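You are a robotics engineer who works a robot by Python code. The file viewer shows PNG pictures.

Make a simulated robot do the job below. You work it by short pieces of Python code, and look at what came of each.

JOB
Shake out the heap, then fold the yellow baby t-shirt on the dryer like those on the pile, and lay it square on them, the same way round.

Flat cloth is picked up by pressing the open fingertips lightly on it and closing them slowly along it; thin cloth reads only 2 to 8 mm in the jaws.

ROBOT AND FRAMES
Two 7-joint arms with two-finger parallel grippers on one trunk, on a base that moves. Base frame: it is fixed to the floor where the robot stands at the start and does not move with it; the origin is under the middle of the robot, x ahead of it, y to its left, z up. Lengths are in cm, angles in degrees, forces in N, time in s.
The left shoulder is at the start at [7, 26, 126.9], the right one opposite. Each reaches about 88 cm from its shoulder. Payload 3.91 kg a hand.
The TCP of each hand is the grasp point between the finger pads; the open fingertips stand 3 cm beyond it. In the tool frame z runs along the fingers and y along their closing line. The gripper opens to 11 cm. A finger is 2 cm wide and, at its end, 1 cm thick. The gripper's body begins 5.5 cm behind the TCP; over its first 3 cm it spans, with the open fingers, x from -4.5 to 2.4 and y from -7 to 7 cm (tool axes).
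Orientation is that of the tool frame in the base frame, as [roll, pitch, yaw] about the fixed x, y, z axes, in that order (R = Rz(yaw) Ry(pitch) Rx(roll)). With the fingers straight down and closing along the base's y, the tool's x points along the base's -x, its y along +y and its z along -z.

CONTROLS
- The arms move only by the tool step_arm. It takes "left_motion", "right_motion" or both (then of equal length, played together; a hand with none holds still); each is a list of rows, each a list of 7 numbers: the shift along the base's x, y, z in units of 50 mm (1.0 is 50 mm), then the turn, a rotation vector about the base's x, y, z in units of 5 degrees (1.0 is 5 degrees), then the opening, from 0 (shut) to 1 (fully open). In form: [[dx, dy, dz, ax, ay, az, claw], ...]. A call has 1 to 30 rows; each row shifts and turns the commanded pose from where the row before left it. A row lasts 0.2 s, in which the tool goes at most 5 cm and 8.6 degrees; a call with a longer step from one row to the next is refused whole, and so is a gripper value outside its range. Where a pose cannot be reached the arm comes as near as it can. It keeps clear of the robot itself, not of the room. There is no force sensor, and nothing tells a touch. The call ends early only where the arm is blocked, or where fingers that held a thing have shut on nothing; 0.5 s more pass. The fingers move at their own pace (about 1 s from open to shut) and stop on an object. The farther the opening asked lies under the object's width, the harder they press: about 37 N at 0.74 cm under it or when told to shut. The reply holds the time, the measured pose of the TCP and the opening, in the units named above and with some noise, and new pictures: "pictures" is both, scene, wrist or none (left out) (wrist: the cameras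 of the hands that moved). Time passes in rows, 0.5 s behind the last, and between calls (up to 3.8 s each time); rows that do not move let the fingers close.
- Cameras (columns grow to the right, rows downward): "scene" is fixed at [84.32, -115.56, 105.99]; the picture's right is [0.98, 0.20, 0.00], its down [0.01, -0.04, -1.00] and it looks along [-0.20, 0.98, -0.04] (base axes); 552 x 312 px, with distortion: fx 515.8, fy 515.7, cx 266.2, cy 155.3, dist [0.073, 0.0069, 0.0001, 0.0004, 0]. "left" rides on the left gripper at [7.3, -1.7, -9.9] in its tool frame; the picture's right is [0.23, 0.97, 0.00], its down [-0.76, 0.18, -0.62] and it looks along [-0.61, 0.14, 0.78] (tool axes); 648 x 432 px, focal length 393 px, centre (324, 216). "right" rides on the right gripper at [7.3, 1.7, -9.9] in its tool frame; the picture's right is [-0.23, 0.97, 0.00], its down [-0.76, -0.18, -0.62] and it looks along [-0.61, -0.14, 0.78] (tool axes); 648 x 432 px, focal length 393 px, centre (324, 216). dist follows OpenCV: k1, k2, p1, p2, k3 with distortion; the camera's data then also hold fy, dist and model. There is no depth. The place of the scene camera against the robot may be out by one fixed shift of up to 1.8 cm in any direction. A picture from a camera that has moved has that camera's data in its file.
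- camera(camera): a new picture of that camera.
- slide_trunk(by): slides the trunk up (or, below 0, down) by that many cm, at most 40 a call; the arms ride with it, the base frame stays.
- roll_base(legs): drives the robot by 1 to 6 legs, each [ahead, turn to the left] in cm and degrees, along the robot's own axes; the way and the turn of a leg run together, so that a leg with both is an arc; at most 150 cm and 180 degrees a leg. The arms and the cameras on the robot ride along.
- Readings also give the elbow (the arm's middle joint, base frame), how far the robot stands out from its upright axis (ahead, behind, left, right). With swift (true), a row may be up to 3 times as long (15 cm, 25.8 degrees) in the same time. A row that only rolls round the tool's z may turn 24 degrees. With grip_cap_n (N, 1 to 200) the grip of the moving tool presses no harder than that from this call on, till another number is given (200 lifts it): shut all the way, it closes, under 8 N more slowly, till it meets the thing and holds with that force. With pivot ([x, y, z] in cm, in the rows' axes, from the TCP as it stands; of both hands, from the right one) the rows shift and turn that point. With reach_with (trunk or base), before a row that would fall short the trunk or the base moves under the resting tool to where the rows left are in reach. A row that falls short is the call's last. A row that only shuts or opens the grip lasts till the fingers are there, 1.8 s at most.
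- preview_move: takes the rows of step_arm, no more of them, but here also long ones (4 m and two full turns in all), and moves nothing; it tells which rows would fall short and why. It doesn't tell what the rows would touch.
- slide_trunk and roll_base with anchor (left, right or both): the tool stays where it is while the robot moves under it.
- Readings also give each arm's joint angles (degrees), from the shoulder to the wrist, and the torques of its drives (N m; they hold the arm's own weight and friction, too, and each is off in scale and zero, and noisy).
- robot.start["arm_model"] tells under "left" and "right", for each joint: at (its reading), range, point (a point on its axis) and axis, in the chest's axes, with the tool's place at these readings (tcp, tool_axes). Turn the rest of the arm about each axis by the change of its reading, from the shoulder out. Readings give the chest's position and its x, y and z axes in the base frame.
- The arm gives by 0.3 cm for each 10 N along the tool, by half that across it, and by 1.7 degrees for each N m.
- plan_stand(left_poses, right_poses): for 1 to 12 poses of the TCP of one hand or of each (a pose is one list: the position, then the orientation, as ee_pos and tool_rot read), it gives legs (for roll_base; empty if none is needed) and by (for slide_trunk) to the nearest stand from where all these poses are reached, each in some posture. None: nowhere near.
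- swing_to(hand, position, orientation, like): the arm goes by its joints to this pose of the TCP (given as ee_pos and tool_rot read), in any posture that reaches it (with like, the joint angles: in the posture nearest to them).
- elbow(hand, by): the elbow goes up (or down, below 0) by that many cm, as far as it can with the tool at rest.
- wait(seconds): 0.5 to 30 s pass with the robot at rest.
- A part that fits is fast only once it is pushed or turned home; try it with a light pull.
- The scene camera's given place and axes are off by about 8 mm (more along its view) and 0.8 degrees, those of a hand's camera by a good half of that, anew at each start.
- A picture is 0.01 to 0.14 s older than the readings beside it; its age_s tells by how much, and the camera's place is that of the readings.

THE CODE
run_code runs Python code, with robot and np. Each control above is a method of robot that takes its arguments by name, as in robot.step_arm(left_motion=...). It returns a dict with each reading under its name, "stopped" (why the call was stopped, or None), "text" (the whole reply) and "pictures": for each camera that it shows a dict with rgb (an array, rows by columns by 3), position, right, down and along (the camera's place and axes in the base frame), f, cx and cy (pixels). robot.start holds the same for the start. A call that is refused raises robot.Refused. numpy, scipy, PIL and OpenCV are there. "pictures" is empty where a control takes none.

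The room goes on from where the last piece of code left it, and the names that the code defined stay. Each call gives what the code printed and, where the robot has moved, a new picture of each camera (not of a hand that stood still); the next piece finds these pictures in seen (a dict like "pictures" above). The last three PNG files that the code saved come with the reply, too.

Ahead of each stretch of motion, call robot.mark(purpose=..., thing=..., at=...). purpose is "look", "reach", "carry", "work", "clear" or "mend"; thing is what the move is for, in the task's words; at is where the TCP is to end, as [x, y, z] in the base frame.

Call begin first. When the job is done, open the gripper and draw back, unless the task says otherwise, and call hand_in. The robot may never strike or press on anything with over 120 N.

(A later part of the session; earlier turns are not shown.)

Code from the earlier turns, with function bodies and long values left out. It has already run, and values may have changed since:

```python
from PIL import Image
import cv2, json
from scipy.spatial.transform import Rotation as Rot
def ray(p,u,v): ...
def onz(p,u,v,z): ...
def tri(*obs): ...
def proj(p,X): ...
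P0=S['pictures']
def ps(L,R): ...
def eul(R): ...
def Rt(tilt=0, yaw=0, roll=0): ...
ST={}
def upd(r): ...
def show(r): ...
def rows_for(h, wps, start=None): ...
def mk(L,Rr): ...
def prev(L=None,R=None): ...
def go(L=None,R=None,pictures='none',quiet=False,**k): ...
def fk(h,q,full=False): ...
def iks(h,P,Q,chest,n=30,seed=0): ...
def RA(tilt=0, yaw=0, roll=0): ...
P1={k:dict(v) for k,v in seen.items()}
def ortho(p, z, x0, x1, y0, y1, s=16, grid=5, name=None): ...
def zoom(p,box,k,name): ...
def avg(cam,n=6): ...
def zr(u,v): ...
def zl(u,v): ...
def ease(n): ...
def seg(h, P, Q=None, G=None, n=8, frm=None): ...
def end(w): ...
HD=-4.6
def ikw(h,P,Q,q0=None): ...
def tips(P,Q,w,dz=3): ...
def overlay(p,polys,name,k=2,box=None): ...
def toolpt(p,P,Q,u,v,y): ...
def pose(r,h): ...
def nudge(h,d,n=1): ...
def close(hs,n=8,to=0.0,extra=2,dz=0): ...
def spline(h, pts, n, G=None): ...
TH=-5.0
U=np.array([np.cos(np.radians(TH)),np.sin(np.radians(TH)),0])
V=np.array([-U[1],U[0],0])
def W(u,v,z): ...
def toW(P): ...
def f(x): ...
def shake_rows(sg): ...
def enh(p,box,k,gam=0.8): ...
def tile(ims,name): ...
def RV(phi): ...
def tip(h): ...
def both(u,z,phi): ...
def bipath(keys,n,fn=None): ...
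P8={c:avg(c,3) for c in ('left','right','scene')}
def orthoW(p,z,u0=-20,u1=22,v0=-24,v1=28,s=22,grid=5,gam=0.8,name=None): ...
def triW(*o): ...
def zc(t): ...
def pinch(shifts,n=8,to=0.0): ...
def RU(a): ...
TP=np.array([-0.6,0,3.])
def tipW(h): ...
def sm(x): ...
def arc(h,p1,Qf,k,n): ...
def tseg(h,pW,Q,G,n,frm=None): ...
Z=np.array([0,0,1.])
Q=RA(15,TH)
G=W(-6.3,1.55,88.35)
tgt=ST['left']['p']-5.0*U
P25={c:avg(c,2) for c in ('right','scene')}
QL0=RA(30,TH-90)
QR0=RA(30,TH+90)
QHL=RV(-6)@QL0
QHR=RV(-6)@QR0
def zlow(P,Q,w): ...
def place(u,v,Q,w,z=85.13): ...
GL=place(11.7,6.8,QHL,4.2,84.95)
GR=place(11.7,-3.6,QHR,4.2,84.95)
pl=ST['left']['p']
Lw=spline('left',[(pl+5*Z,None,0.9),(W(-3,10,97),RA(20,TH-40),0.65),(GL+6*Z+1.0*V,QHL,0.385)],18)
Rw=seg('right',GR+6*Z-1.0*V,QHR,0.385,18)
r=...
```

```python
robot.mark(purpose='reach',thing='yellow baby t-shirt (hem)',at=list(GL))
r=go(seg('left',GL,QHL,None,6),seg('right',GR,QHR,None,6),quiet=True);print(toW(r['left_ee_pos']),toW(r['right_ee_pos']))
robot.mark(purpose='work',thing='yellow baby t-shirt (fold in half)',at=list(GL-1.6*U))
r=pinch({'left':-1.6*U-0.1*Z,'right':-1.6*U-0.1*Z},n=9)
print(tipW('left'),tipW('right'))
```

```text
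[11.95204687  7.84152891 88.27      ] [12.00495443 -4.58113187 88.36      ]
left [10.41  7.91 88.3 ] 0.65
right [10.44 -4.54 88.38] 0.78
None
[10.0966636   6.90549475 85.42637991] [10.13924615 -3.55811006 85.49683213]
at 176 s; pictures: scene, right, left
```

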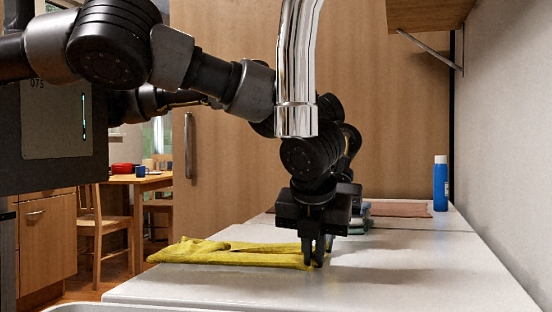

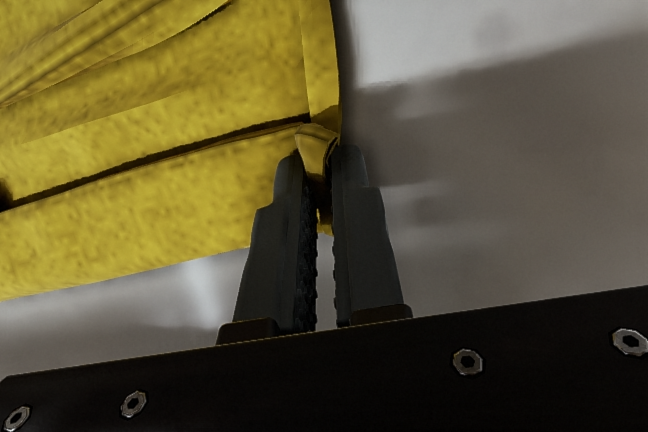

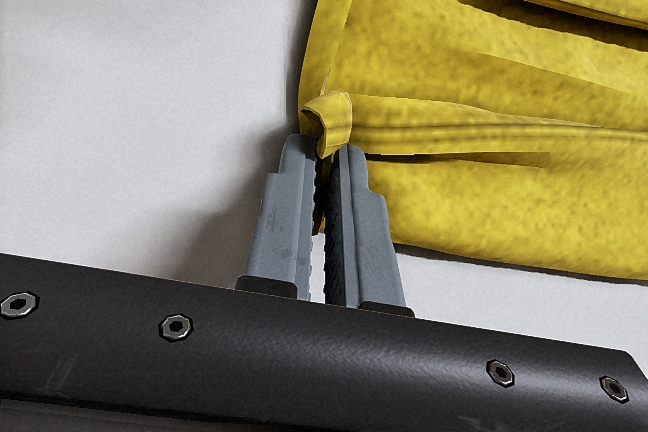

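```python
tl,tr=tipW('left'),tipW('right');vL,vR=tl[1]-0.08,tr[1]+0.08
def hf(u,z,phi):
    a,b=RV(phi)@QL0,RV(phi)@QR0
    return (W(u,vL,z)-a@TP,a),(W(u,vR,z)-b@TP,b)
uc,Rr=-3.75,13.85
keys=[(uc+Rr*np.cos(a),85.45+0.95*Rr*np.sin(a),-6+18*a/(np.pi/2)) for a in np.linspace(0,np.pi/2,7)]
Lw,Rw=bipath(keys,13,hf)
r=prev(Lw,Rw)
robot.mark(purpose='work',thing='yellow baby t-shirt (fold in half)',at=list(Lw[-1][0]))
r=go(Lw,Rw)
tile([enh(robot.camera(camera='scene')['pictures']['scene'],(130,170,360,290),6)],'c.png')
```

```text
every row is in reach
t 179.0 stopped None
left [64.41, -17.36, 101.32] [-166.2, -28.8, -101.8] w 0.43 q [118.8, 24.9, -114.4, 115.6, -38.4, 6.5, -88.2] elb [55.49, 18.2, 131.0]
right [63.26, -29.58, 101.23] [166.5, -29.5, 91.9] w 0.68 q [117.7, 30.0, -113.1, 117.4, -40.2, 7.0, -91.0] elb [47.8, -63.3, 129.8]
base [13.64, -17.77, -4.6] chest [13.68, -17.89, 114.97]
at 179 s; pictures: scene, right, left, c.png
```

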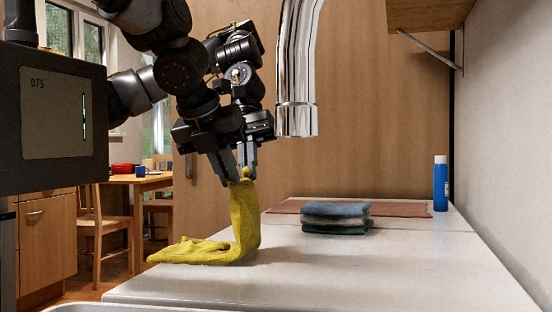

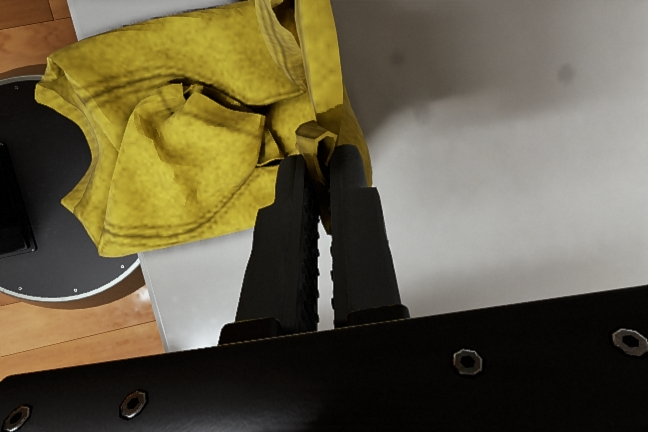

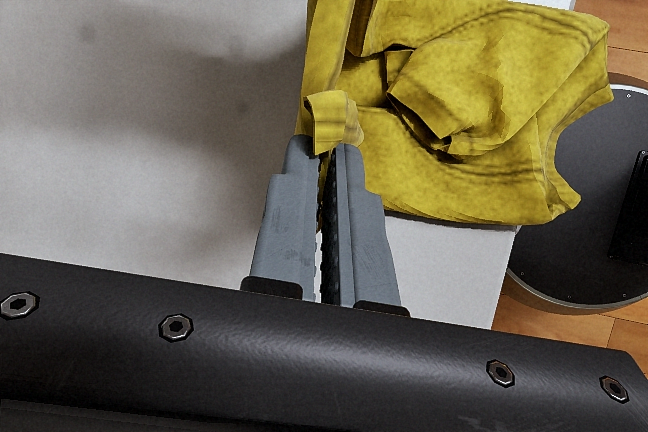

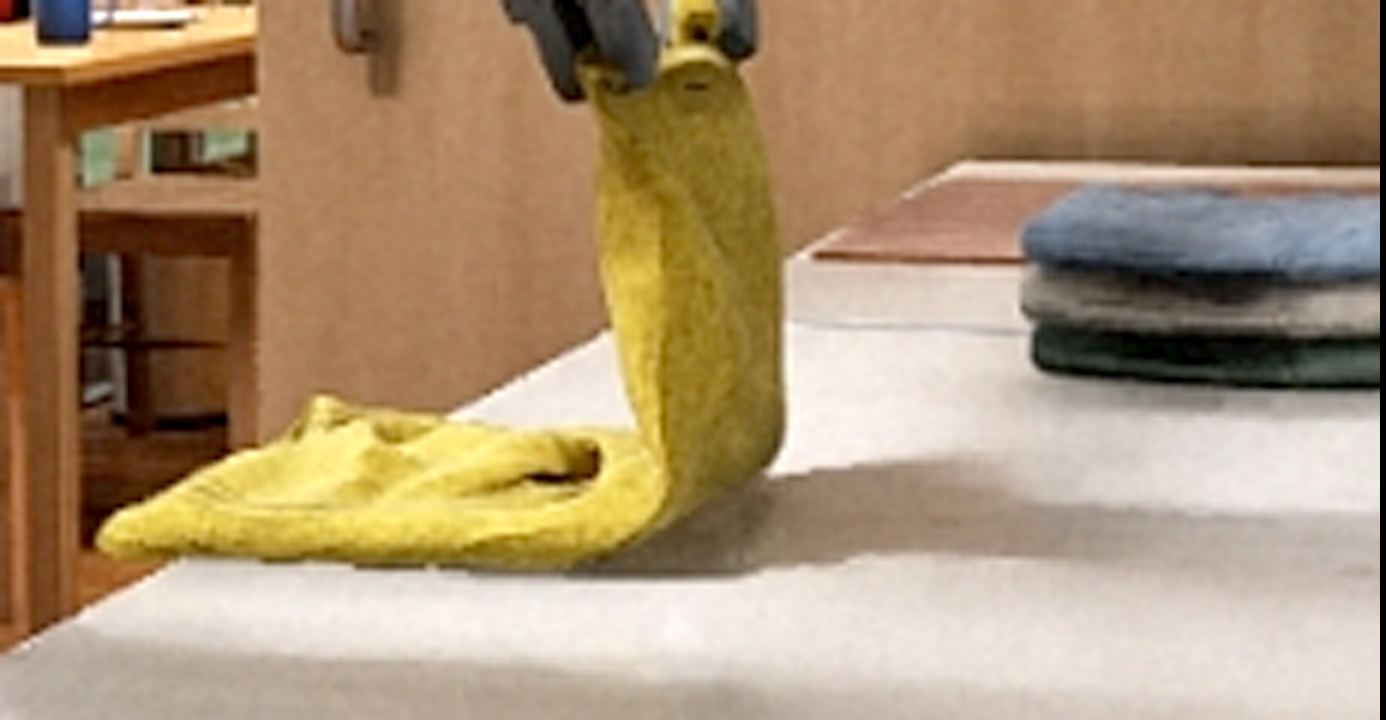

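```python
P27={c:avg(c,2) for c in ('left','right')}
print('collar L',triW((P27['left'],581,198),(P27['right'],35,95)))
print('collar R',triW((P27['left'],614,99),(P27['right'],61,203)))
print('shoulder R',triW((P27['left'],609,25),(P27['right'],101,255)))
print('shoulder L',triW((P27['left'],552,221),(P27['right'],50,54)))
print('neck',triW((P27['left'],555,152),(P27['right'],92,152)))
print('edge',toW(onz(P27['left'],500,300,85.1)),toW(onz(P27['right'],150,300,85.1)))
tile([orthoW(P27['left'],85.6,-25,0,-10,15,s=26),orthoW(P27['right'],85.6,-25,0,-10,15,s=26)],'a.png')
```

```text
collar L (array([-21.45,   5.35,  83.49]), [0.13, 0.13])
collar R (array([-22.63,  -2.28,  81.87]), [0.19, 0.19])
shoulder R (array([-20.12,  -6.66,  83.28]), [0.18, 0.18])
shoulder L (array([-19.16,   7.36,  84.85]), [0.04, 0.04])
neck (array([-21.72,   1.67,  76.91]), [0.13, 0.13])
edge [-17.01982178  13.69474957  85.1       ] [-16.95357578 -10.38698844  85.1       ]
at 179 s; pictures: a.png
```

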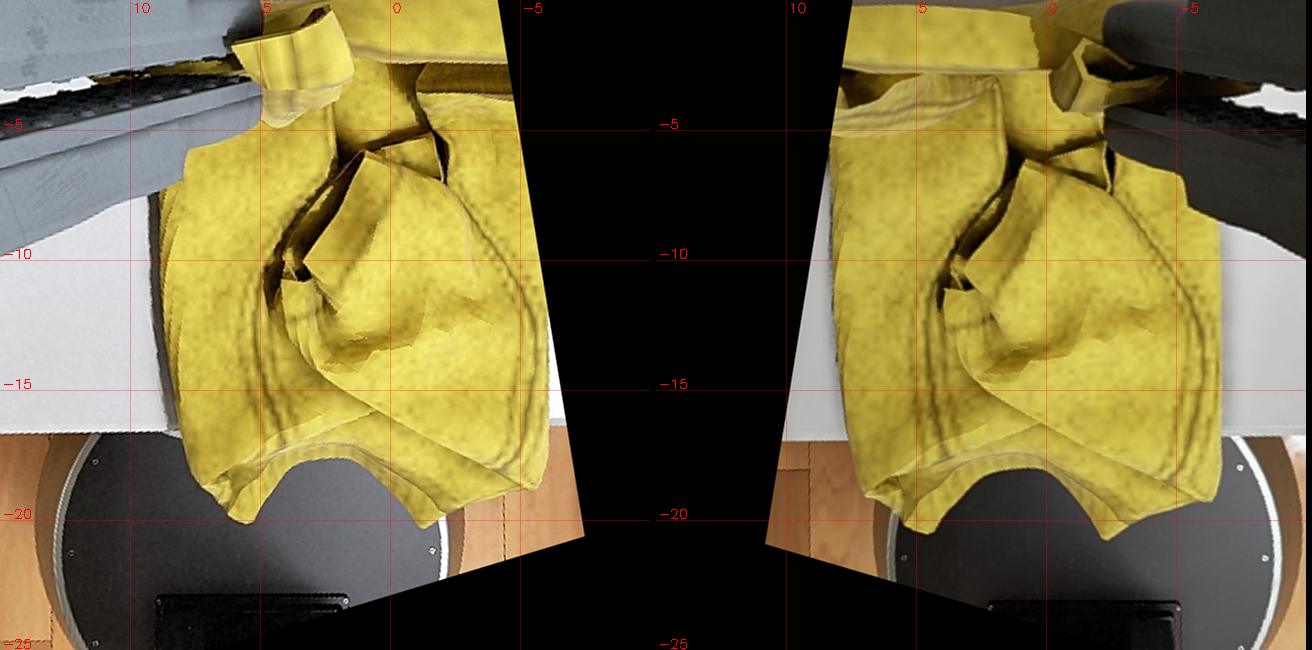

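```python
robot.mark(purpose='work',thing='yellow baby t-shirt (fold in half)',at=list(hf(-17.2,87.8,36)[0][0]))
r=robot.slide_trunk(by=13,anchor='both');upd(r);show(r);CH=np.array(r['chest position'])
keys=[(uc+13.45*np.cos(a),85.45+13.15*np.sin(a)**1.15*(1-0.12*np.sin(2*(a-np.pi/2)))+2.4*((a-np.pi/2)/(np.pi/2))**2,12+24*(a-np.pi/2)/(np.pi/2)) for a in np.linspace(np.pi/2,np.pi-1e-6,7)]
print(np.round(keys,1))
Lw,Rw=bipath(keys,13,hf)
r=prev(Lw,Rw);print(ikw('left',*Lw[-1][:2]),ikw('right',*Rw[-1][:2]))
if 'every row' in r['text']:
    r=go(Lw,Rw);print(tipW('left'),tipW('right'))
    P28={c:avg(c,2) for c in ('left','right','scene')}
    tile([enh(P28['scene'],(110,190,290,290),7)],'c.png')
    tile([orthoW(P28['left'],86.5,-25,3,-10,15,s=26),orthoW(P28['right'],86.5,-25,3,-10,15,s=26)],'a.png')
```

```text
t 181.5 stopped None
left [64.39, -17.39, 101.24] [-166.3, -28.8, -101.8] w 0.43 q [103.9, 23.0, -120.4, 113.3, -32.0, -6.9, -97.4] elb [58.8, 16.8, 134.8]
right [63.22, -29.56, 101.22] [166.5, -29.5, 92.0] w 0.68 q [102.9, 28.3, -119.3, 115.0, -33.0, -6.3, -100.7] elb [51.1, -62.7, 133.9]
base [13.64, -17.77, -4.6] chest [13.66, -17.9, 127.66]
[[ -3.7  98.6  12. ]
 [ -7.2  97.4  16. ]
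 [-10.5  95.7  20. ]
 [-13.3  93.8  24. ]
 [-15.4  91.8  28. ]
 [-16.7  89.7  32. ]
 [-17.2  87.8  36. ]]
every row is in reach
(array([  25.,   30.,  -61.,  134.,  -46.,  -68., -157.]), 0.01, array([40., 23., 97.])) (array([  19.,   33.,  -53.,  136.,  -49.,  -65., -159.]), 0.01, array([ 29., -64.,  97.]))
t 184.9 stopped None
left [49.83, -16.0, 90.24] [-139.8, -24.0, -113.7] w 0.41 q [50.0, 34.5, -103.8, 134.1, 1.6, -68.0, -168.7] elb [49.0, 24.3, 106.21]
right [48.74, -28.29, 90.21] [139.9, -23.7, 103.5] w 0.65 q [44.7, 39.6, -97.8, 135.8, 0.2, -66.2, -172.8] elb [38.2, -67.9, 105.5]
base [13.64, -17.77, -4.6] chest [13.61, -17.91, 127.89]
[-17.21775661   6.89580329  87.90267084] [-17.22937993  -3.49114885  87.86760159]
at 185 s; pictures: scene, right, left, c.png, a.png
```

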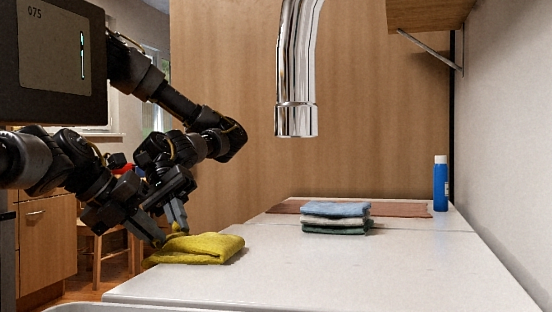

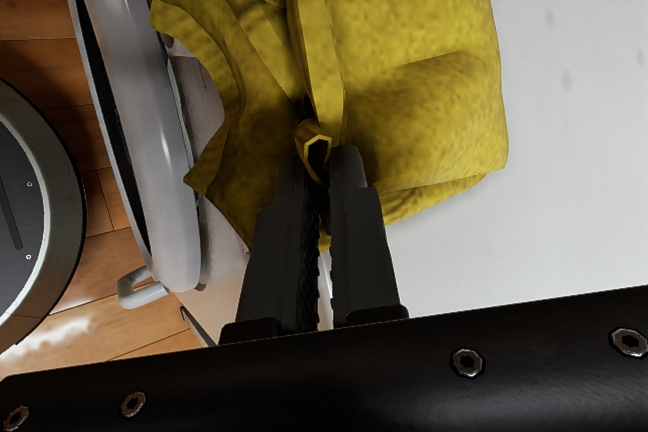

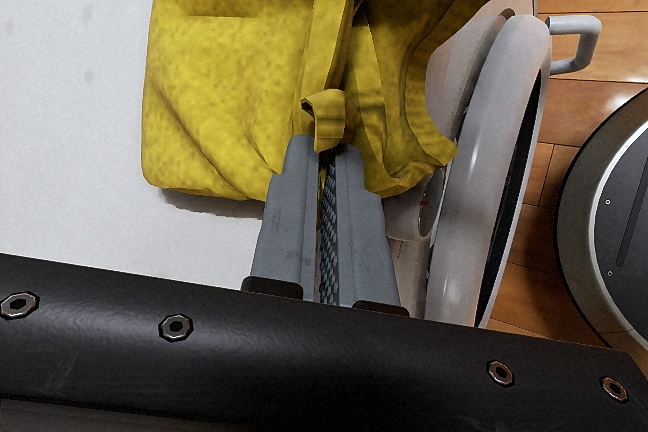

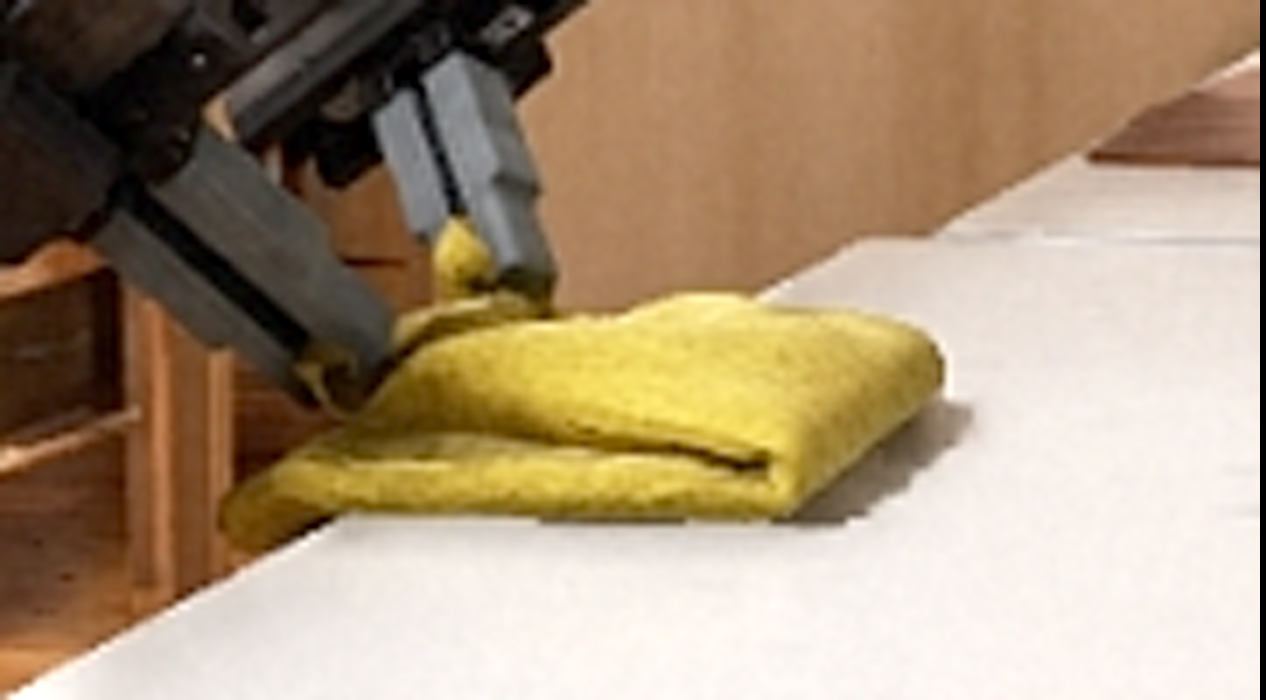

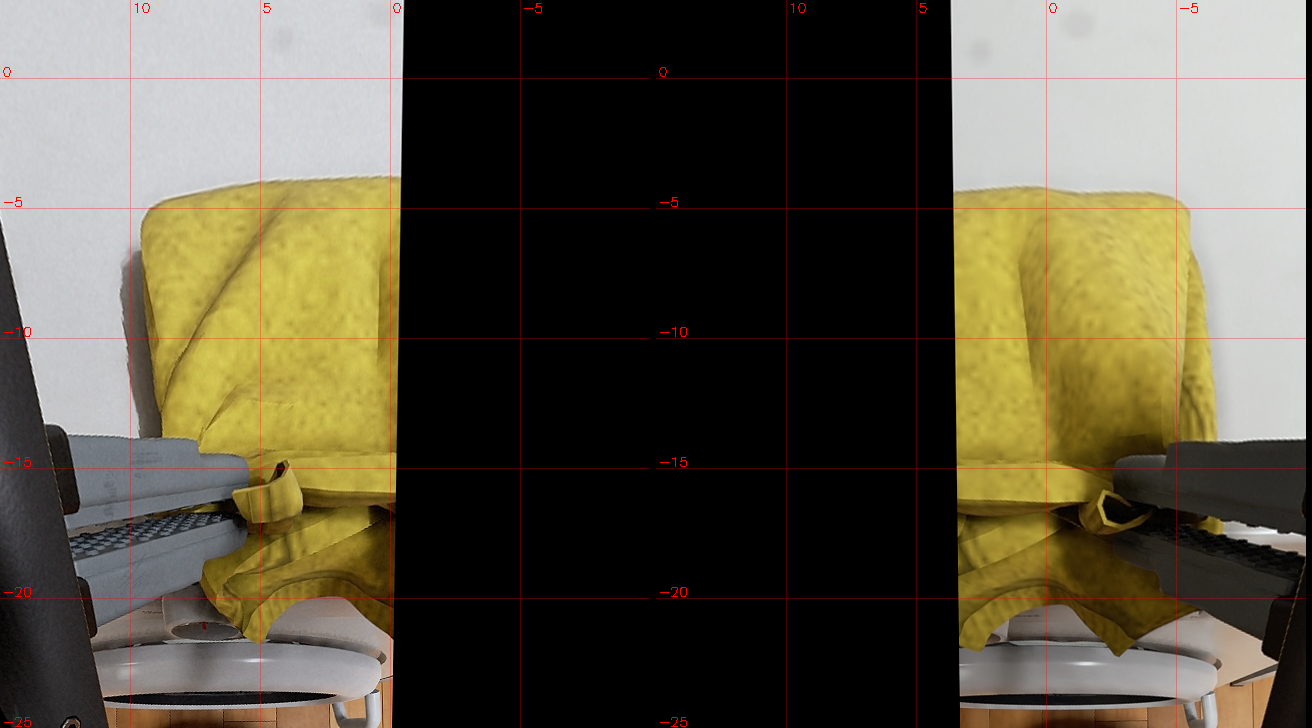

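```python
def hfo(u,z,phi,w):
    # (u,z): edge of the far finger's pad
    o=-(w/2)*(np.cos(np.radians(phi))*U+np.sin(np.radians(phi))*Z)
    a,b=hf(u,z,phi);return (a[0]+o,a[1]),(b[0]+o,b[1])
ks=[(-17.4,87.9,32,0.5,0.0,2),(-17.6,87.6,28,1.4,0.13,2),(-18.3,87.3,24,2.3,0.21,2),(-19.8,86.9,20,2.3,0.21,2),(-21.3,86.7,16,2.3,0.21,2),(-22.3,88,14,2.3,0.21,1),(-21,93,12,2.5,0.25,2)]
Lw=[(*hfo(*k[:4])[0],k[4],k[5]) for k in ks];Rw=[(*hfo(*k[:4])[1],k[4],k[5]) for k in ks]
r=prev(Lw,Rw)
if 'every row' in r['text']:
    robot.mark(purpose='clear',thing='yellow baby t-shirt',at=list(Lw[-1][0]))
    r=go(Lw,Rw)
    P29={c:avg(c,2) for c in ('left','right','scene')}
    tile([enh(P29['scene'],(110,190,290,290),7)],'c.png')
    tile([orthoW(P29['left'],86.5,-25,3,-10,15,s=26),orthoW(P29['right'],86.5,-25,3,-10,15,s=26)],'a.png')
```

```text
every row is in reach
t 192.7 stopped None
left [45.95, -15.8, 95.59] [-165.8, -29.2, -102.1] w 2.59 q [92.0, 16.6, -123.3, 141.7, -37.3, -45.4, -81.5] elb [60.3, 12.7, 127.5]
right [44.96, -27.96, 95.57] [166.3, -29.2, 91.6] w 2.75 q [90.3, 23.5, -122.4, 143.7, -37.7, -44.7, -86.1] elb [53.0, -60.0, 126.4]
base [13.64, -17.77, -4.6] chest [13.69, -17.87, 127.88]
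at 193 s; pictures: scene, right, left, c.png, a.png
```

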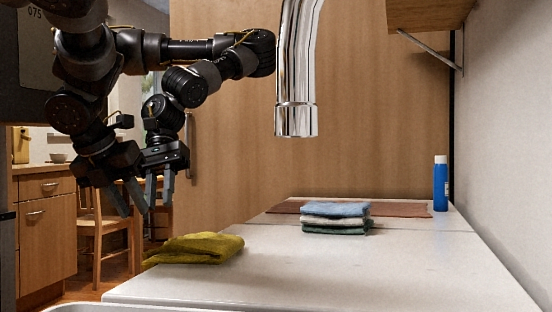

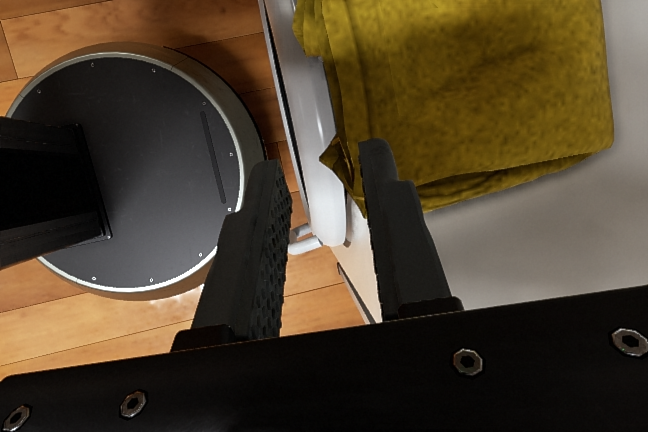

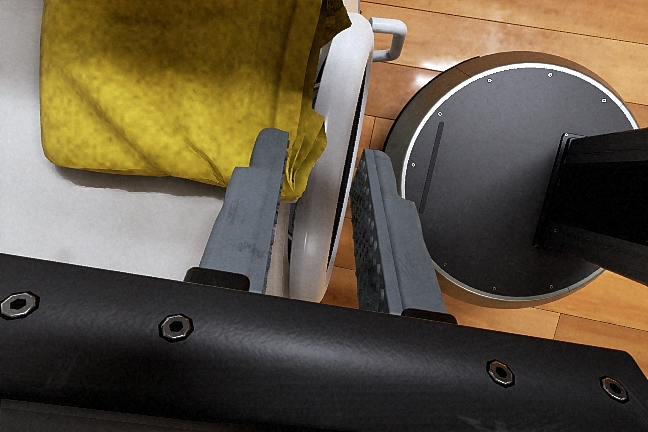

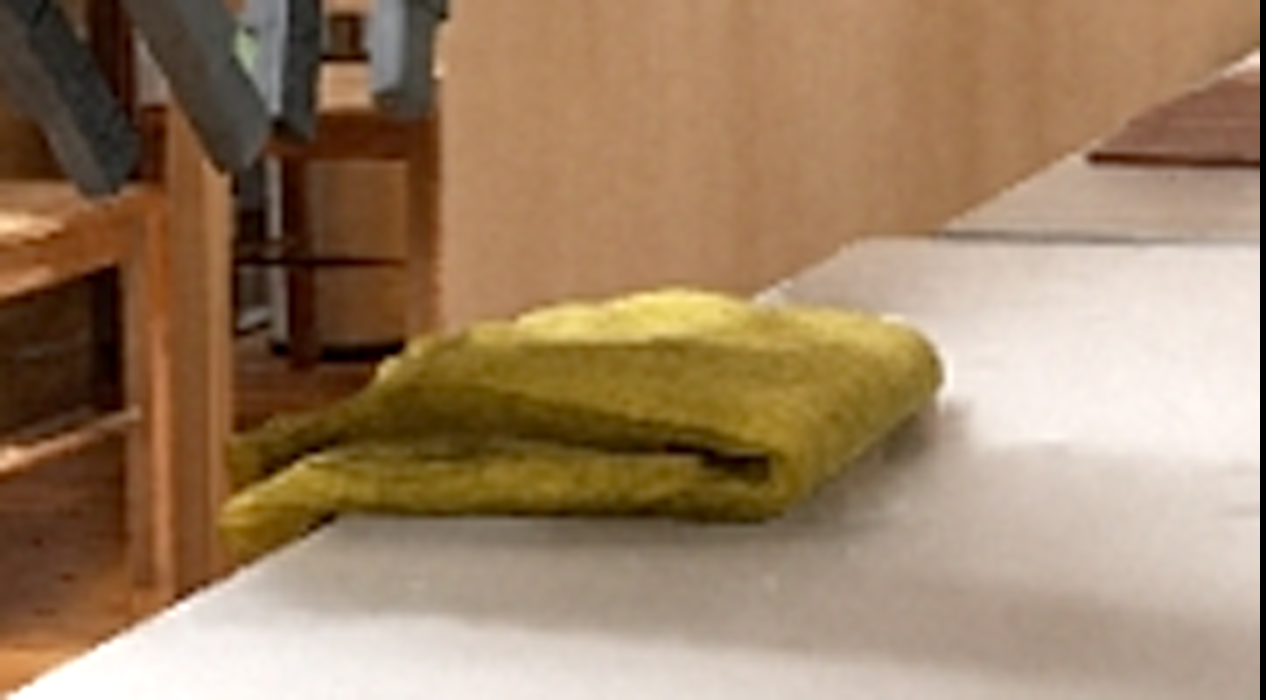

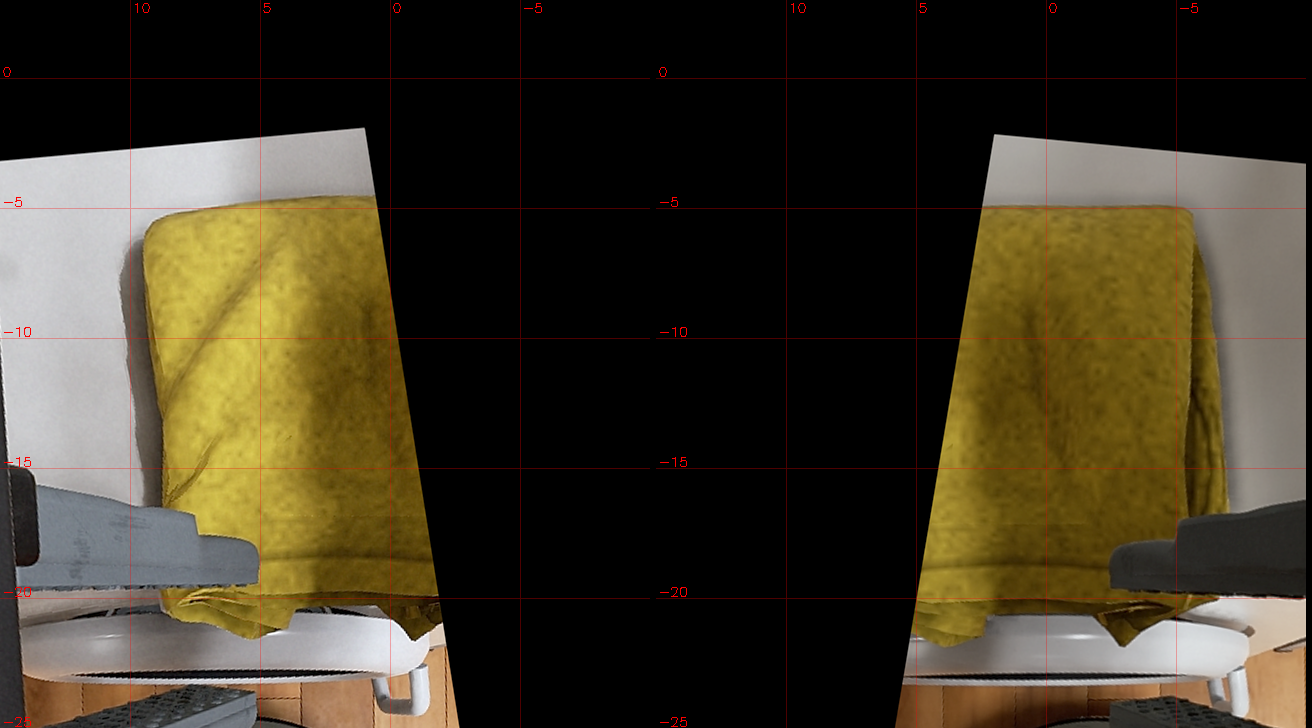

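```python
def RZ(a): return Rot.from_euler('z',a,degrees=True).as_matrix()
def Q0(s,cam):
    zt=np.cos(np.radians(s))*U-np.sin(np.radians(s))*V
    xt=cam*(np.sin(np.radians(s))*U+np.cos(np.radians(s))*V)
    return np.stack([xt,np.cross(zt,xt),zt],1)
def QP(th,psi,s,cam): return RZ(psi)@Rot.from_rotvec(np.radians(th)*V).as_matrix()@Q0(s,cam)
T3=np.array([0,0,3.])
def kp(u,v,z,th,psi,s,cam):
    Q=QP(th,psi,s,cam);return W(u,v,z)-Q@T3,Q
route=[(-22,4,85.6,8,0),(-18.2,1,85.6,8,0),(-16,1,93,35,0),(-7,1,100,70,0),(-2,8,107,90,25),(9,27,107,90,90),(9,32,102,120,90),(9,39.5,93.5,160,90)]
Zh=Rot.from_euler('z',-HD,degrees=True).as_matrix()
for s in (30,45):
  for cam in (1,-1):
    print('skew',s,'cam',cam)
    for k in (route[1],route[-1]):
        P,Q=kp(*k,s,cam)
        for q in iks('left',Zh@(P-CH),Zh@Q,(0,0,0),n=8): print('   ',k[:3],q.round(0),toW(Zh.T@fk('left',q,True)[2][3]+CH).round(0))
```

```text
skew 30 cam 1
    (-18.2, 1, 85.6) [ -8.  18. -68. 110.  39.  -7. -88.] [-52.  38.  91.]
    (9, 39.5, 93.5) [ 43.  51. -45.  62. -45.  39. 112.] [-29.  57. 111.]
skew 30 cam -1
    (-18.2, 1, 85.6) [-10.  17. -66. 110.  36.  -7.  92.] [-53.  37.  91.]
    (9, 39.5, 93.5) [ 47.  55. -60.  65. -30.  43. -57.] [-30.  58. 112.]
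skew 45 cam 1
    (-18.2, 1, 85.6) [ -1.  27. -68. 111.  24.  -5. -74.] [-47.  43.  93.]
    (9, 39.5, 93.5) [ 27.  55. -39.  80. -20.  23. 125.] [-35.  59. 108.]
    (9, 39.5, 93.5) [ 21.  46. -14.  78. -43.  18. 111.] [-36.  56. 104.]
    (9, 39.5, 93.5) [  61.   -9.   97.   81.    8. -115.  -47.] [-15.  26. 109.]
skew 45 cam -1
    (-18.2, 1, 85.6) [ -6.  25. -60. 111.  16.  -5. 103.] [-50.  42.  92.]
    (9, 39.5, 93.5) [ 28.  56. -42.  81. -18.  23. -53.] [-35.  59. 109.]
    (9, 39.5, 93.5) [  61.   -9.   96.   81.   10. -115.  131.] [-15.  26. 109.]
    (9, 39.5, 93.5) [ 24.  52. -29.  80. -29.  22. -60.] [-36.  58. 106.]
at 193 s; pictures: none, as the robot has not moved
```

```python
SK=35
Ppre,Qc=kp(-24.0,5.2,85.6,8,0,SK,1)
print(toW(Ppre),np.degrees(Rot.from_matrix(Qc@ST['left']['R'].T).magnitude()))
Lw=spline('left',[(W(-20,10,97),RA(12,TH-20,-15),0.4),(W(-24,10,93),RV(45)@RA(-25,TH+75),0.55),(Ppre,Qc,0.62)],28)
Rw=seg('right',W(-10,-13,107),RA(35,TH+50),0.8,14)
print(max(np.linalg.norm(np.array(x[3:6]))*5 for x in rows_for('left',Lw)))
r=prev(Lw,Rw)
q=ST['left']['q']
for w in Lw[3::4]:
    q,e,el=ikw('left',w[0],w[1],q);print(toW(w[0]).round(0),q,e,toW(el).round(0),toW(w[0]-19*w[1][:,2]).round(0))
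```

```text
[-26.43354034   6.92072931  85.94201179] 144.3257283878288
8.907729546747198
left hand would fall short: row 17, 18, 19, 20, 21, 22, 23, 24 (row 17: joint 3, 4 at its end (1 is at the shoulder); short by 0.5 cm and 5.0 degrees; another posture of the arm reaches the last pose; with reach_with the robot looks for a place from which the rows are in reach)
[-22.   9.  96.] [  90.   18. -113.  142.  -54.  -40.  -53.] 0.0 [-11.  38. 127.] [-25.  17. 113.]
[-20.  10.  97.] [  95.   16. -114.  140.  -56.  -33.  -22.] 0.0 [-11.  37. 129.] [-24.  16. 114.]
[-20.  10.  97.] [  95.   17. -113.  139.  -56.  -28.    9.] 0.0 [-11.  38. 130.] [-23.  17. 115.]
[-21.  10.  96.] [ 102.    9. -140.  144.  -20.  -56.   30.] 0.03 [-11.  34. 133.] [-27.  19. 112.]
[-23.  10.  94.] [  59.   31. -115.  144.    1.  -83.   -3.] 0.96 [-20.  46. 109.] [-33.  18. 108.]
[-25.   9.  90.] [  46.   17. -110.  137.  -84. -115.   81.] 0.28 [-22.  38. 101.] [-39.  19.  99.]
[-26.   7.  86.] [  65.   -8. -147.  123.  -51. -115.   92.] 6.69 [-15.  22. 110.] [-42.  18.  88.]
at 193 s; pictures: scene
```

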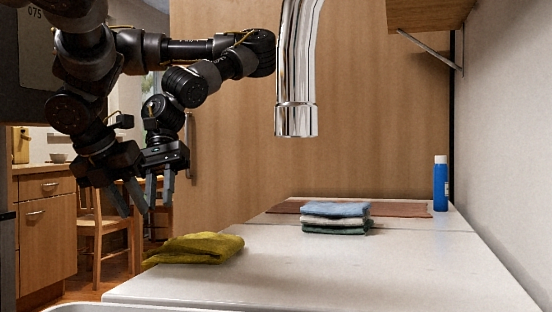

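```python
def fkw(h,q):
    P,Q,pts=fk(h,q,True);return Zh.T@P+CH,Zh.T@Q,[Zh.T@p+CH for p in pts]
def hand_pts(P,Q,w,h='left'):
    pts=[(a,s*(w/2+b),c) for a in (-1,1) for s in (-1,1) for b,c in ((0,3),(1,3),(2,0))]
    pts+=[(a,b,c) for a in (-4.5,2.4) for b in (-7,7) for c in (-5.5,-8.5)]
    cy=-1.7 if h=='left' else 1.7
    pts+=[(7.3+a,cy+b,-9.9+c) for a in (-2,3) for b in (-2.5,2.5) for c in (-3,2)]
    return np.array([toW(P+Q@np.array(p,float)) for p in pts])
def clear_dryer(Pts):
    du=-17.3-Pts[:,0];dz=Pts[:,2]-85.1
    d=np.where((du>0)&(dz>0),np.hypot(du,dz),np.maximum(du,dz));return d.min()
qT,e,el=ikw('left',Ppre,Qc,[-8,18,-68,110,39,-7,-88]);print(qT,e,toW(el))
q0=np.array(ST['left']['q'])
for t in np.linspace(0,1,11):
    P,Q,pts=fkw('left',q0+(qT-q0)*t)
    print(round(t,1),toW(P).round(0),'dir',(np.array([U,V,Z])@Q[:,2]).round(2),'wrist',toW(pts[5]).round(0),'elb',toW(pts[3]).round(0),'clr',clear_dryer(hand_pts(P,Q,5)).round(1))
```

```text
[-13.  28. -71. 116.  38.  -1. -85.] 0.0 [-55.03298313  43.87049998  94.        ]
0.0 [-23.   8.  95.] dir [ 0.19 -0.5  -0.85] wrist [-26.  17. 111.] elb [-11.  38. 127.] clr 8.1
0.1 [-27.   3.  95.] dir [ 0.02 -0.63 -0.78] wrist [-28.  15. 109.] elb [-12.  38. 121.] clr 9.2
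0.2 [-31.  -1.  95.] dir [-0.09 -0.75 -0.65] wrist [-29.  13. 108.] elb [-14.  39. 115.] clr 11.5
0.3 [-33.  -5.  97.] dir [-0.14 -0.86 -0.49] wrist [-30.  12. 106.] elb [-17.  39. 109.] clr 13.3
0.4 [-33.  -7.  98.] dir [-0.11 -0.94 -0.31] wrist [-31.  11. 104.] elb [-21.  40. 104.] clr 14.0
0.5 [-32.  -9.  99.] dir [-0.01 -0.99 -0.16] wrist [-31.  10. 102.] elb [-25.  41.  99.] clr 13.2
0.6 [-29.  -8.  99.] dir [ 0.14 -0.99 -0.05] wrist [-32.  10. 100.] elb [-31.  41.  96.] clr 11.7
0.7 [-27.  -7.  97.] dir [ 0.33 -0.94  0.01] wrist [-34.  11.  97.] elb [-37.  42.  94.] clr 9.8
0.8 [-26.  -3.  94.] dir [ 0.52 -0.86  0.02] wrist [-36.  13.  94.] elb [-43.  43.  93.] clr 6.1
0.9 [-25.   1.  90.] dir [ 0.68 -0.73 -0.03] wrist [-38.  15.  91.] elb [-49.  43.  93.] clr 5.6
1.0 [-27.   7.  86.] dir [ 0.81 -0.57 -0.12] wrist [-42.  18.  88.] elb [-55.  44.  94.] clr 6.6
at 193 s; pictures: none, as the robot has not moved
```

```python
Lw=[]
P0_,Q0_,_=fkw('left',q0);P1_,Q1_,_=fkw('left',qT)
for t in ease(20):
    P,Q,_=fkw('left',q0+(qT-q0)*t)
    P=P+(ST['left']['p']-P0_)*(1-t)+(Ppre-P1_)*t+np.sin(np.pi*t)*(4*V+1.0*U)
    Lw.append((P,Q,0.25+0.37*t,1))
Lw[-1]=(Ppre,Qc,0.62,1)
print(max(np.linalg.norm(np.array(x[3:6]))*5 for x in rows_for('left',Lw)),max(np.linalg.norm(np.array(x[:3]))*5 for x in rows_for('left',Lw)))
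Rw=seg('right',W(-10,-12,107),RA(38,TH+55),1.0,11)
r=prev(Lw,Rw)
```

```text
10.202336112377195 2.5953680760253564
every row is in reach
at 193 s; pictures: scene
```

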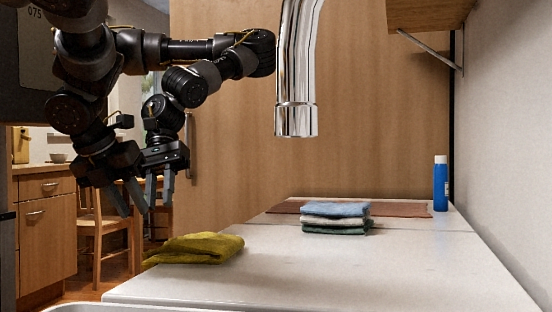

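```python
Lw=[]
for t in ease(25):
    P,Q,_=fkw('left',q0+(qT-q0)*t)
    P=P+(ST['left']['p']-P0_)*(1-t)+(Ppre-P1_)*t+np.sin(np.pi*t)*(4*V+0.5*U)
    Lw.append((P,Q,0.25+0.37*t,1))
Lw[-1]=(Ppre,Qc,0.62,1)
mx=max(np.linalg.norm(np.array(x[3:6]))*5 for x in rows_for('left',Lw));print(mx,min(clear_dryer(hand_pts(w[0],w[1],6.5)) for w in Lw))
Rw=seg('right',W(-10,-12,107),RA(38,TH+55),1.0,11)
r=prev(Lw,Rw)
if 'every row' in r['text'] and mx<8.6:
    robot.mark(purpose='reach',thing='folded yellow baby t-shirt',at=list(Ppre))
    r=go(Lw,Rw)
    P30={c:avg(c,2) for c in ('left','right','scene')}
    orthoW(P30['right'],86.5,-28,3,-12,16,s=30,name='a.png')
    tile([enh(P30['left'],(100,0,560,330),3,0.6)],'b.png')
```

```text
8.165878425152863 5.1357596692184
every row is in reach
t 198.3 stopped None
left [42.25, -16.31, 85.92] [96.2, 4.5, 50.5] w 6.8 q [2.7, 29.7, -95.1, 114.4, 58.8, -3.5, -80.7] elb [25.4, 23.4, 93.6]
right [56.99, -36.6, 106.97] [-179.8, -38.1, 50.2] w 10.96 q [110.6, 44.4, -119.8, 137.2, -35.9, -20.5, -62.7] elb [43.9, -71.2, 136.7]
base [13.64, -17.77, -4.6] chest [13.66, -17.91, 127.96]
at 198 s; pictures: scene, right, left, a.png, b.png
```

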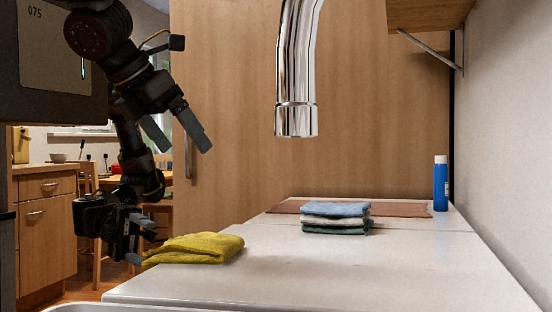

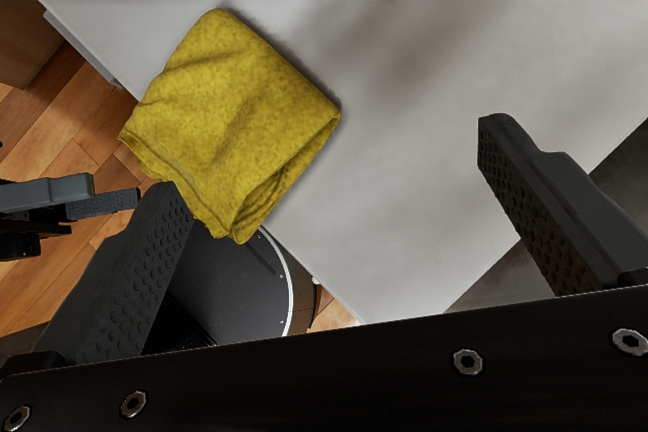

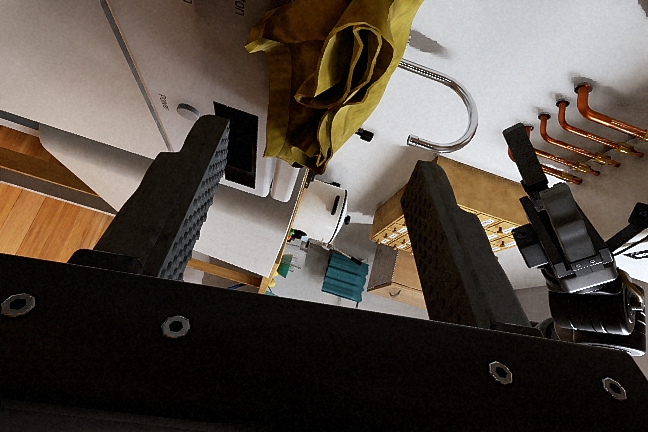

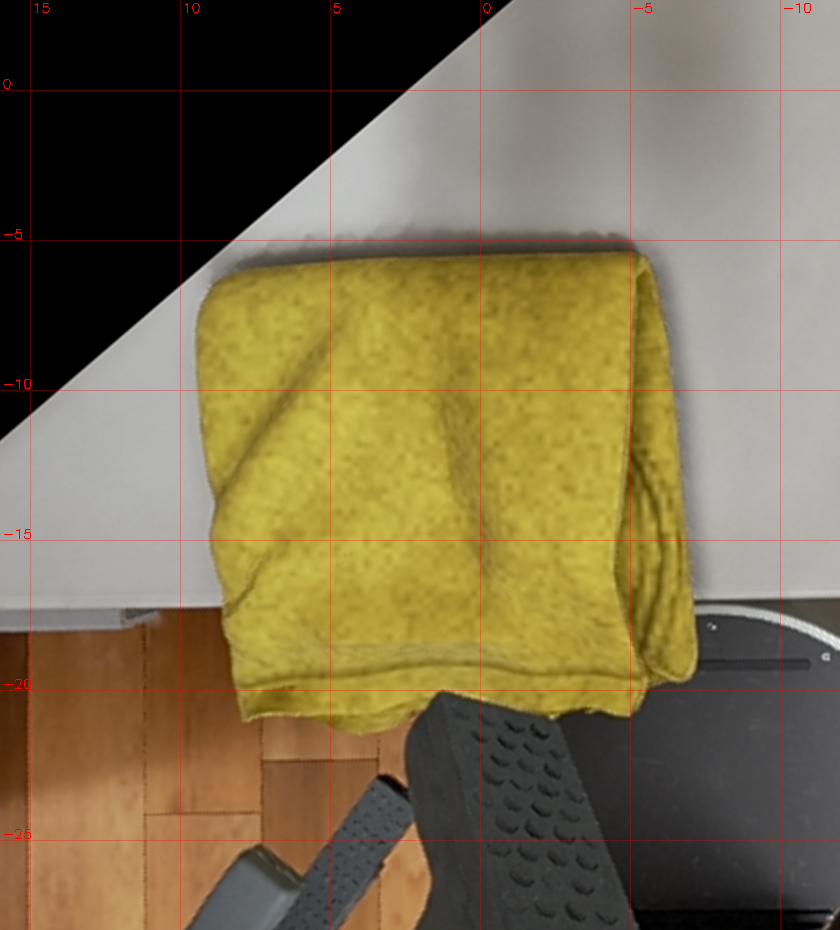

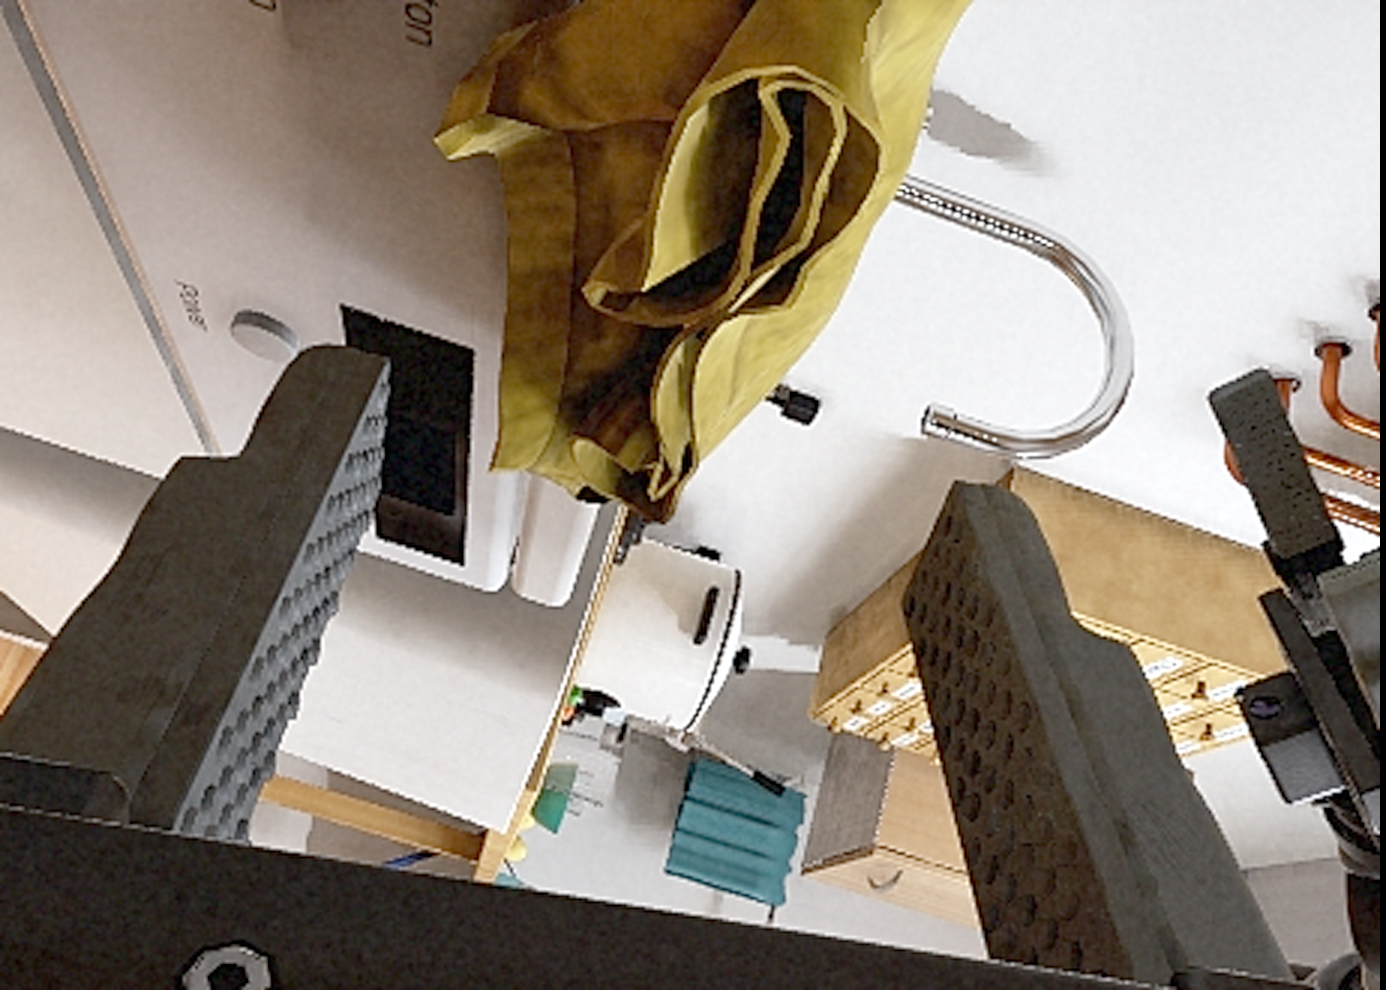

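```python
def onv(p,u,v,vv):
    o,d=ray(p,u,v);t=(vv-toW(o)[1])/(d@V);return toW(o+t*d).round(2)
pL=P30['left']
for nm,(u,v),vv in [('neck c',(269.3,93.3),1.3),('neck c',(268.5,75),2.3),('neck c',(268,120),0),('corner L',(245.7,46.7),5.2),('corner R',(263.3,156),-2.6),('seam c',(291.7,93.3),1.3),('flapL',(295,98),4.0),('hem cornerL',(393,50),7.9),('hem R',(319,165),-5)]:
    print(nm,onv(pL,u,v,vv))
def onu(p,u,v,uu):
    o,d=ray(p,u,v);t=(uu-toW(o)[0])/(d@U);return toW(o+t*d).round(2)
print('power',onu(pL,188,112,-17.4),'display',onu(pL,214,102,-17.4),onu(pL,258,117,-17.4))
print('hem L',triW((pL,393,50),(P30['right'],118,138)))
print('tip lower',toW(ST['left']['p']+ST['left']['R']@np.array([0,-3.4,3])),toW(ST['left']['p']+ST['left']['R']@np.array([0,3.4,3])))
# upright view
def upright(p,name,yawdir,fov=70,size=1000):
    al=np.array(yawdir,float);al/=np.linalg.norm(al);rt=np.cross(al,Z);rt/=np.linalg.norm(rt);dn=np.cross(al,rt);f=size/2/np.tan(np.radians(fov/2))
    x,y=np.meshgrid((np.arange(size)-size/2)/f,(np.arange(int(size*.7))-size*.35)/f)
    X=p['position']+al+x.reshape(-1,1)*rt+y.reshape(-1,1)*dn
    uv=proj(p,X).astype(np.float32)
    im=cv2.remap(p['rgb'],uv[:,0].reshape(x.shape),uv[:,1].reshape(x.shape),cv2.INTER_CUBIC)
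    Image.fromarray((255*(im/255.)**0.65).astype(np.uint8)).save(name)
upright(pL,'a.png',W(-19,2,85)-pL['position'],55,1200)
```

```text
neck c [-19.7    1.3   82.42]
neck c [-19.41   2.3   82.22]
neck c [-20.41  -0.    82.65]
corner L [-20.54   5.2   81.48]
corner R [-21.28  -2.6   82.79]
seam c [-19.27   1.3   83.45]
flapL [-21.22   4.    83.85]
hem cornerL [-20.7    7.9   86.69]
hem R [-19.57  -5.    86.16]
power [-17.4   -8.12  76.17] display [-17.4   -5.49  78.29] [-17.4   -5.49  81.33]
hem L (array([-20.81,   7.81,  86.66]), [0.15, 0.15])
tip lower [-24.46228422   5.18996355  82.22730719] [-23.55662698   5.21111486  88.96669423]
at 198 s; pictures: a.png
```

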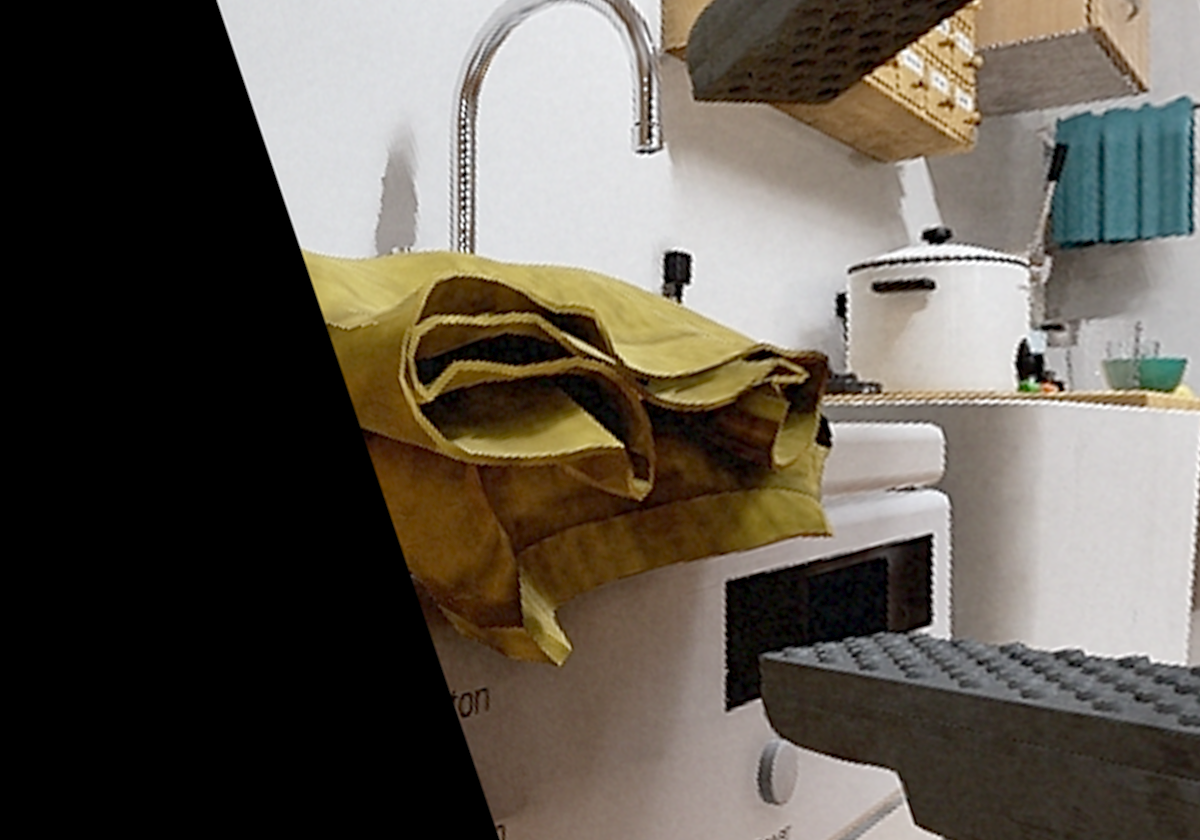

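```python
tile([enh(P0['right'],(340,30,520,110),6)],'a.png')
print(triW((pL,258,117),(P0['right'],498.5,65)),triW((pL,214,102),(P0['right'],492.5,58)))
print(triW((pL,258,117),(P0['left'],77,109)),triW((pL,214,102),(P0['left'],86,100)))
print('knob',triW((P28['left'],426,203),(P8['left'],590,165)), toW(onz(P1['right'],440,249,79)),toW(onz(P1['right'],421,249,79)),toW(onz(P1['right'],462,247,79)))
def low(u,v,z,w,e=0):
    Q=QP(e,0,SK,1);sg=1 if Q[2,1]<0 else -1
    return W(u,v,z)-Q@np.array([0,sg*w/2,3]),Q,w/11
P_,Q_,_=low(-18.6,1.0,80.6,9.4);print(hand_pts(P_,Q_,9.4).round(1))
```

```text
(array([-16.76,  -6.18,  81.33]), [0.25, 0.25]) (array([-16.78,  -5.93,  78.3 ]), [0.37, 0.37])
(array([-17.28,  -5.29,  81.41]), [0.22, 0.22]) (array([-17.06,  -5.64,  78.3 ]), [0.24, 0.24])
knob (array([-18.89,   8.16,  77.31]), [0.58, 0.58]) [-19.89725516   7.74697894  79.        ] [-19.72100449   9.97052527  79.        ] [-19.86112919   5.18753953  79.        ]
[[-19.2   0.2  80.6]
 [-19.2   0.2  79.6]
 [-21.6   1.9  78.6]
 [-19.2   0.2  90. ]
 [-19.2   0.2  91. ]
 [-21.6   1.9  92. ]
 [-18.    1.8  80.6]
 [-18.    1.8  79.6]
 [-20.5   3.5  78.6]
 [-18.    1.8  90. ]
 [-18.    1.8  91. ]
 [-20.5   3.5  92. ]
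 [-28.1   2.2  78.3]
 [-30.6   3.9  78.3]
 [-28.1   2.2  92.3]
 [-30.6   3.9  92.3]
 [-24.2   7.8  78.3]
 [-26.6   9.6  78.3]
 [-24.2   7.8  92.3]
 [-26.6   9.6  92.3]
 [-28.6  14.5  81.1]
 [-24.5  11.6  81.1]
 [-28.6  14.5  86.1]
 [-24.5  11.6  86.1]
 [-25.7  18.6  81.1]
 [-21.6  15.7  81.1]
 [-25.7  18.6  86.1]
 [-21.6  15.7  86.1]]
at 198 s; pictures: a.png
```

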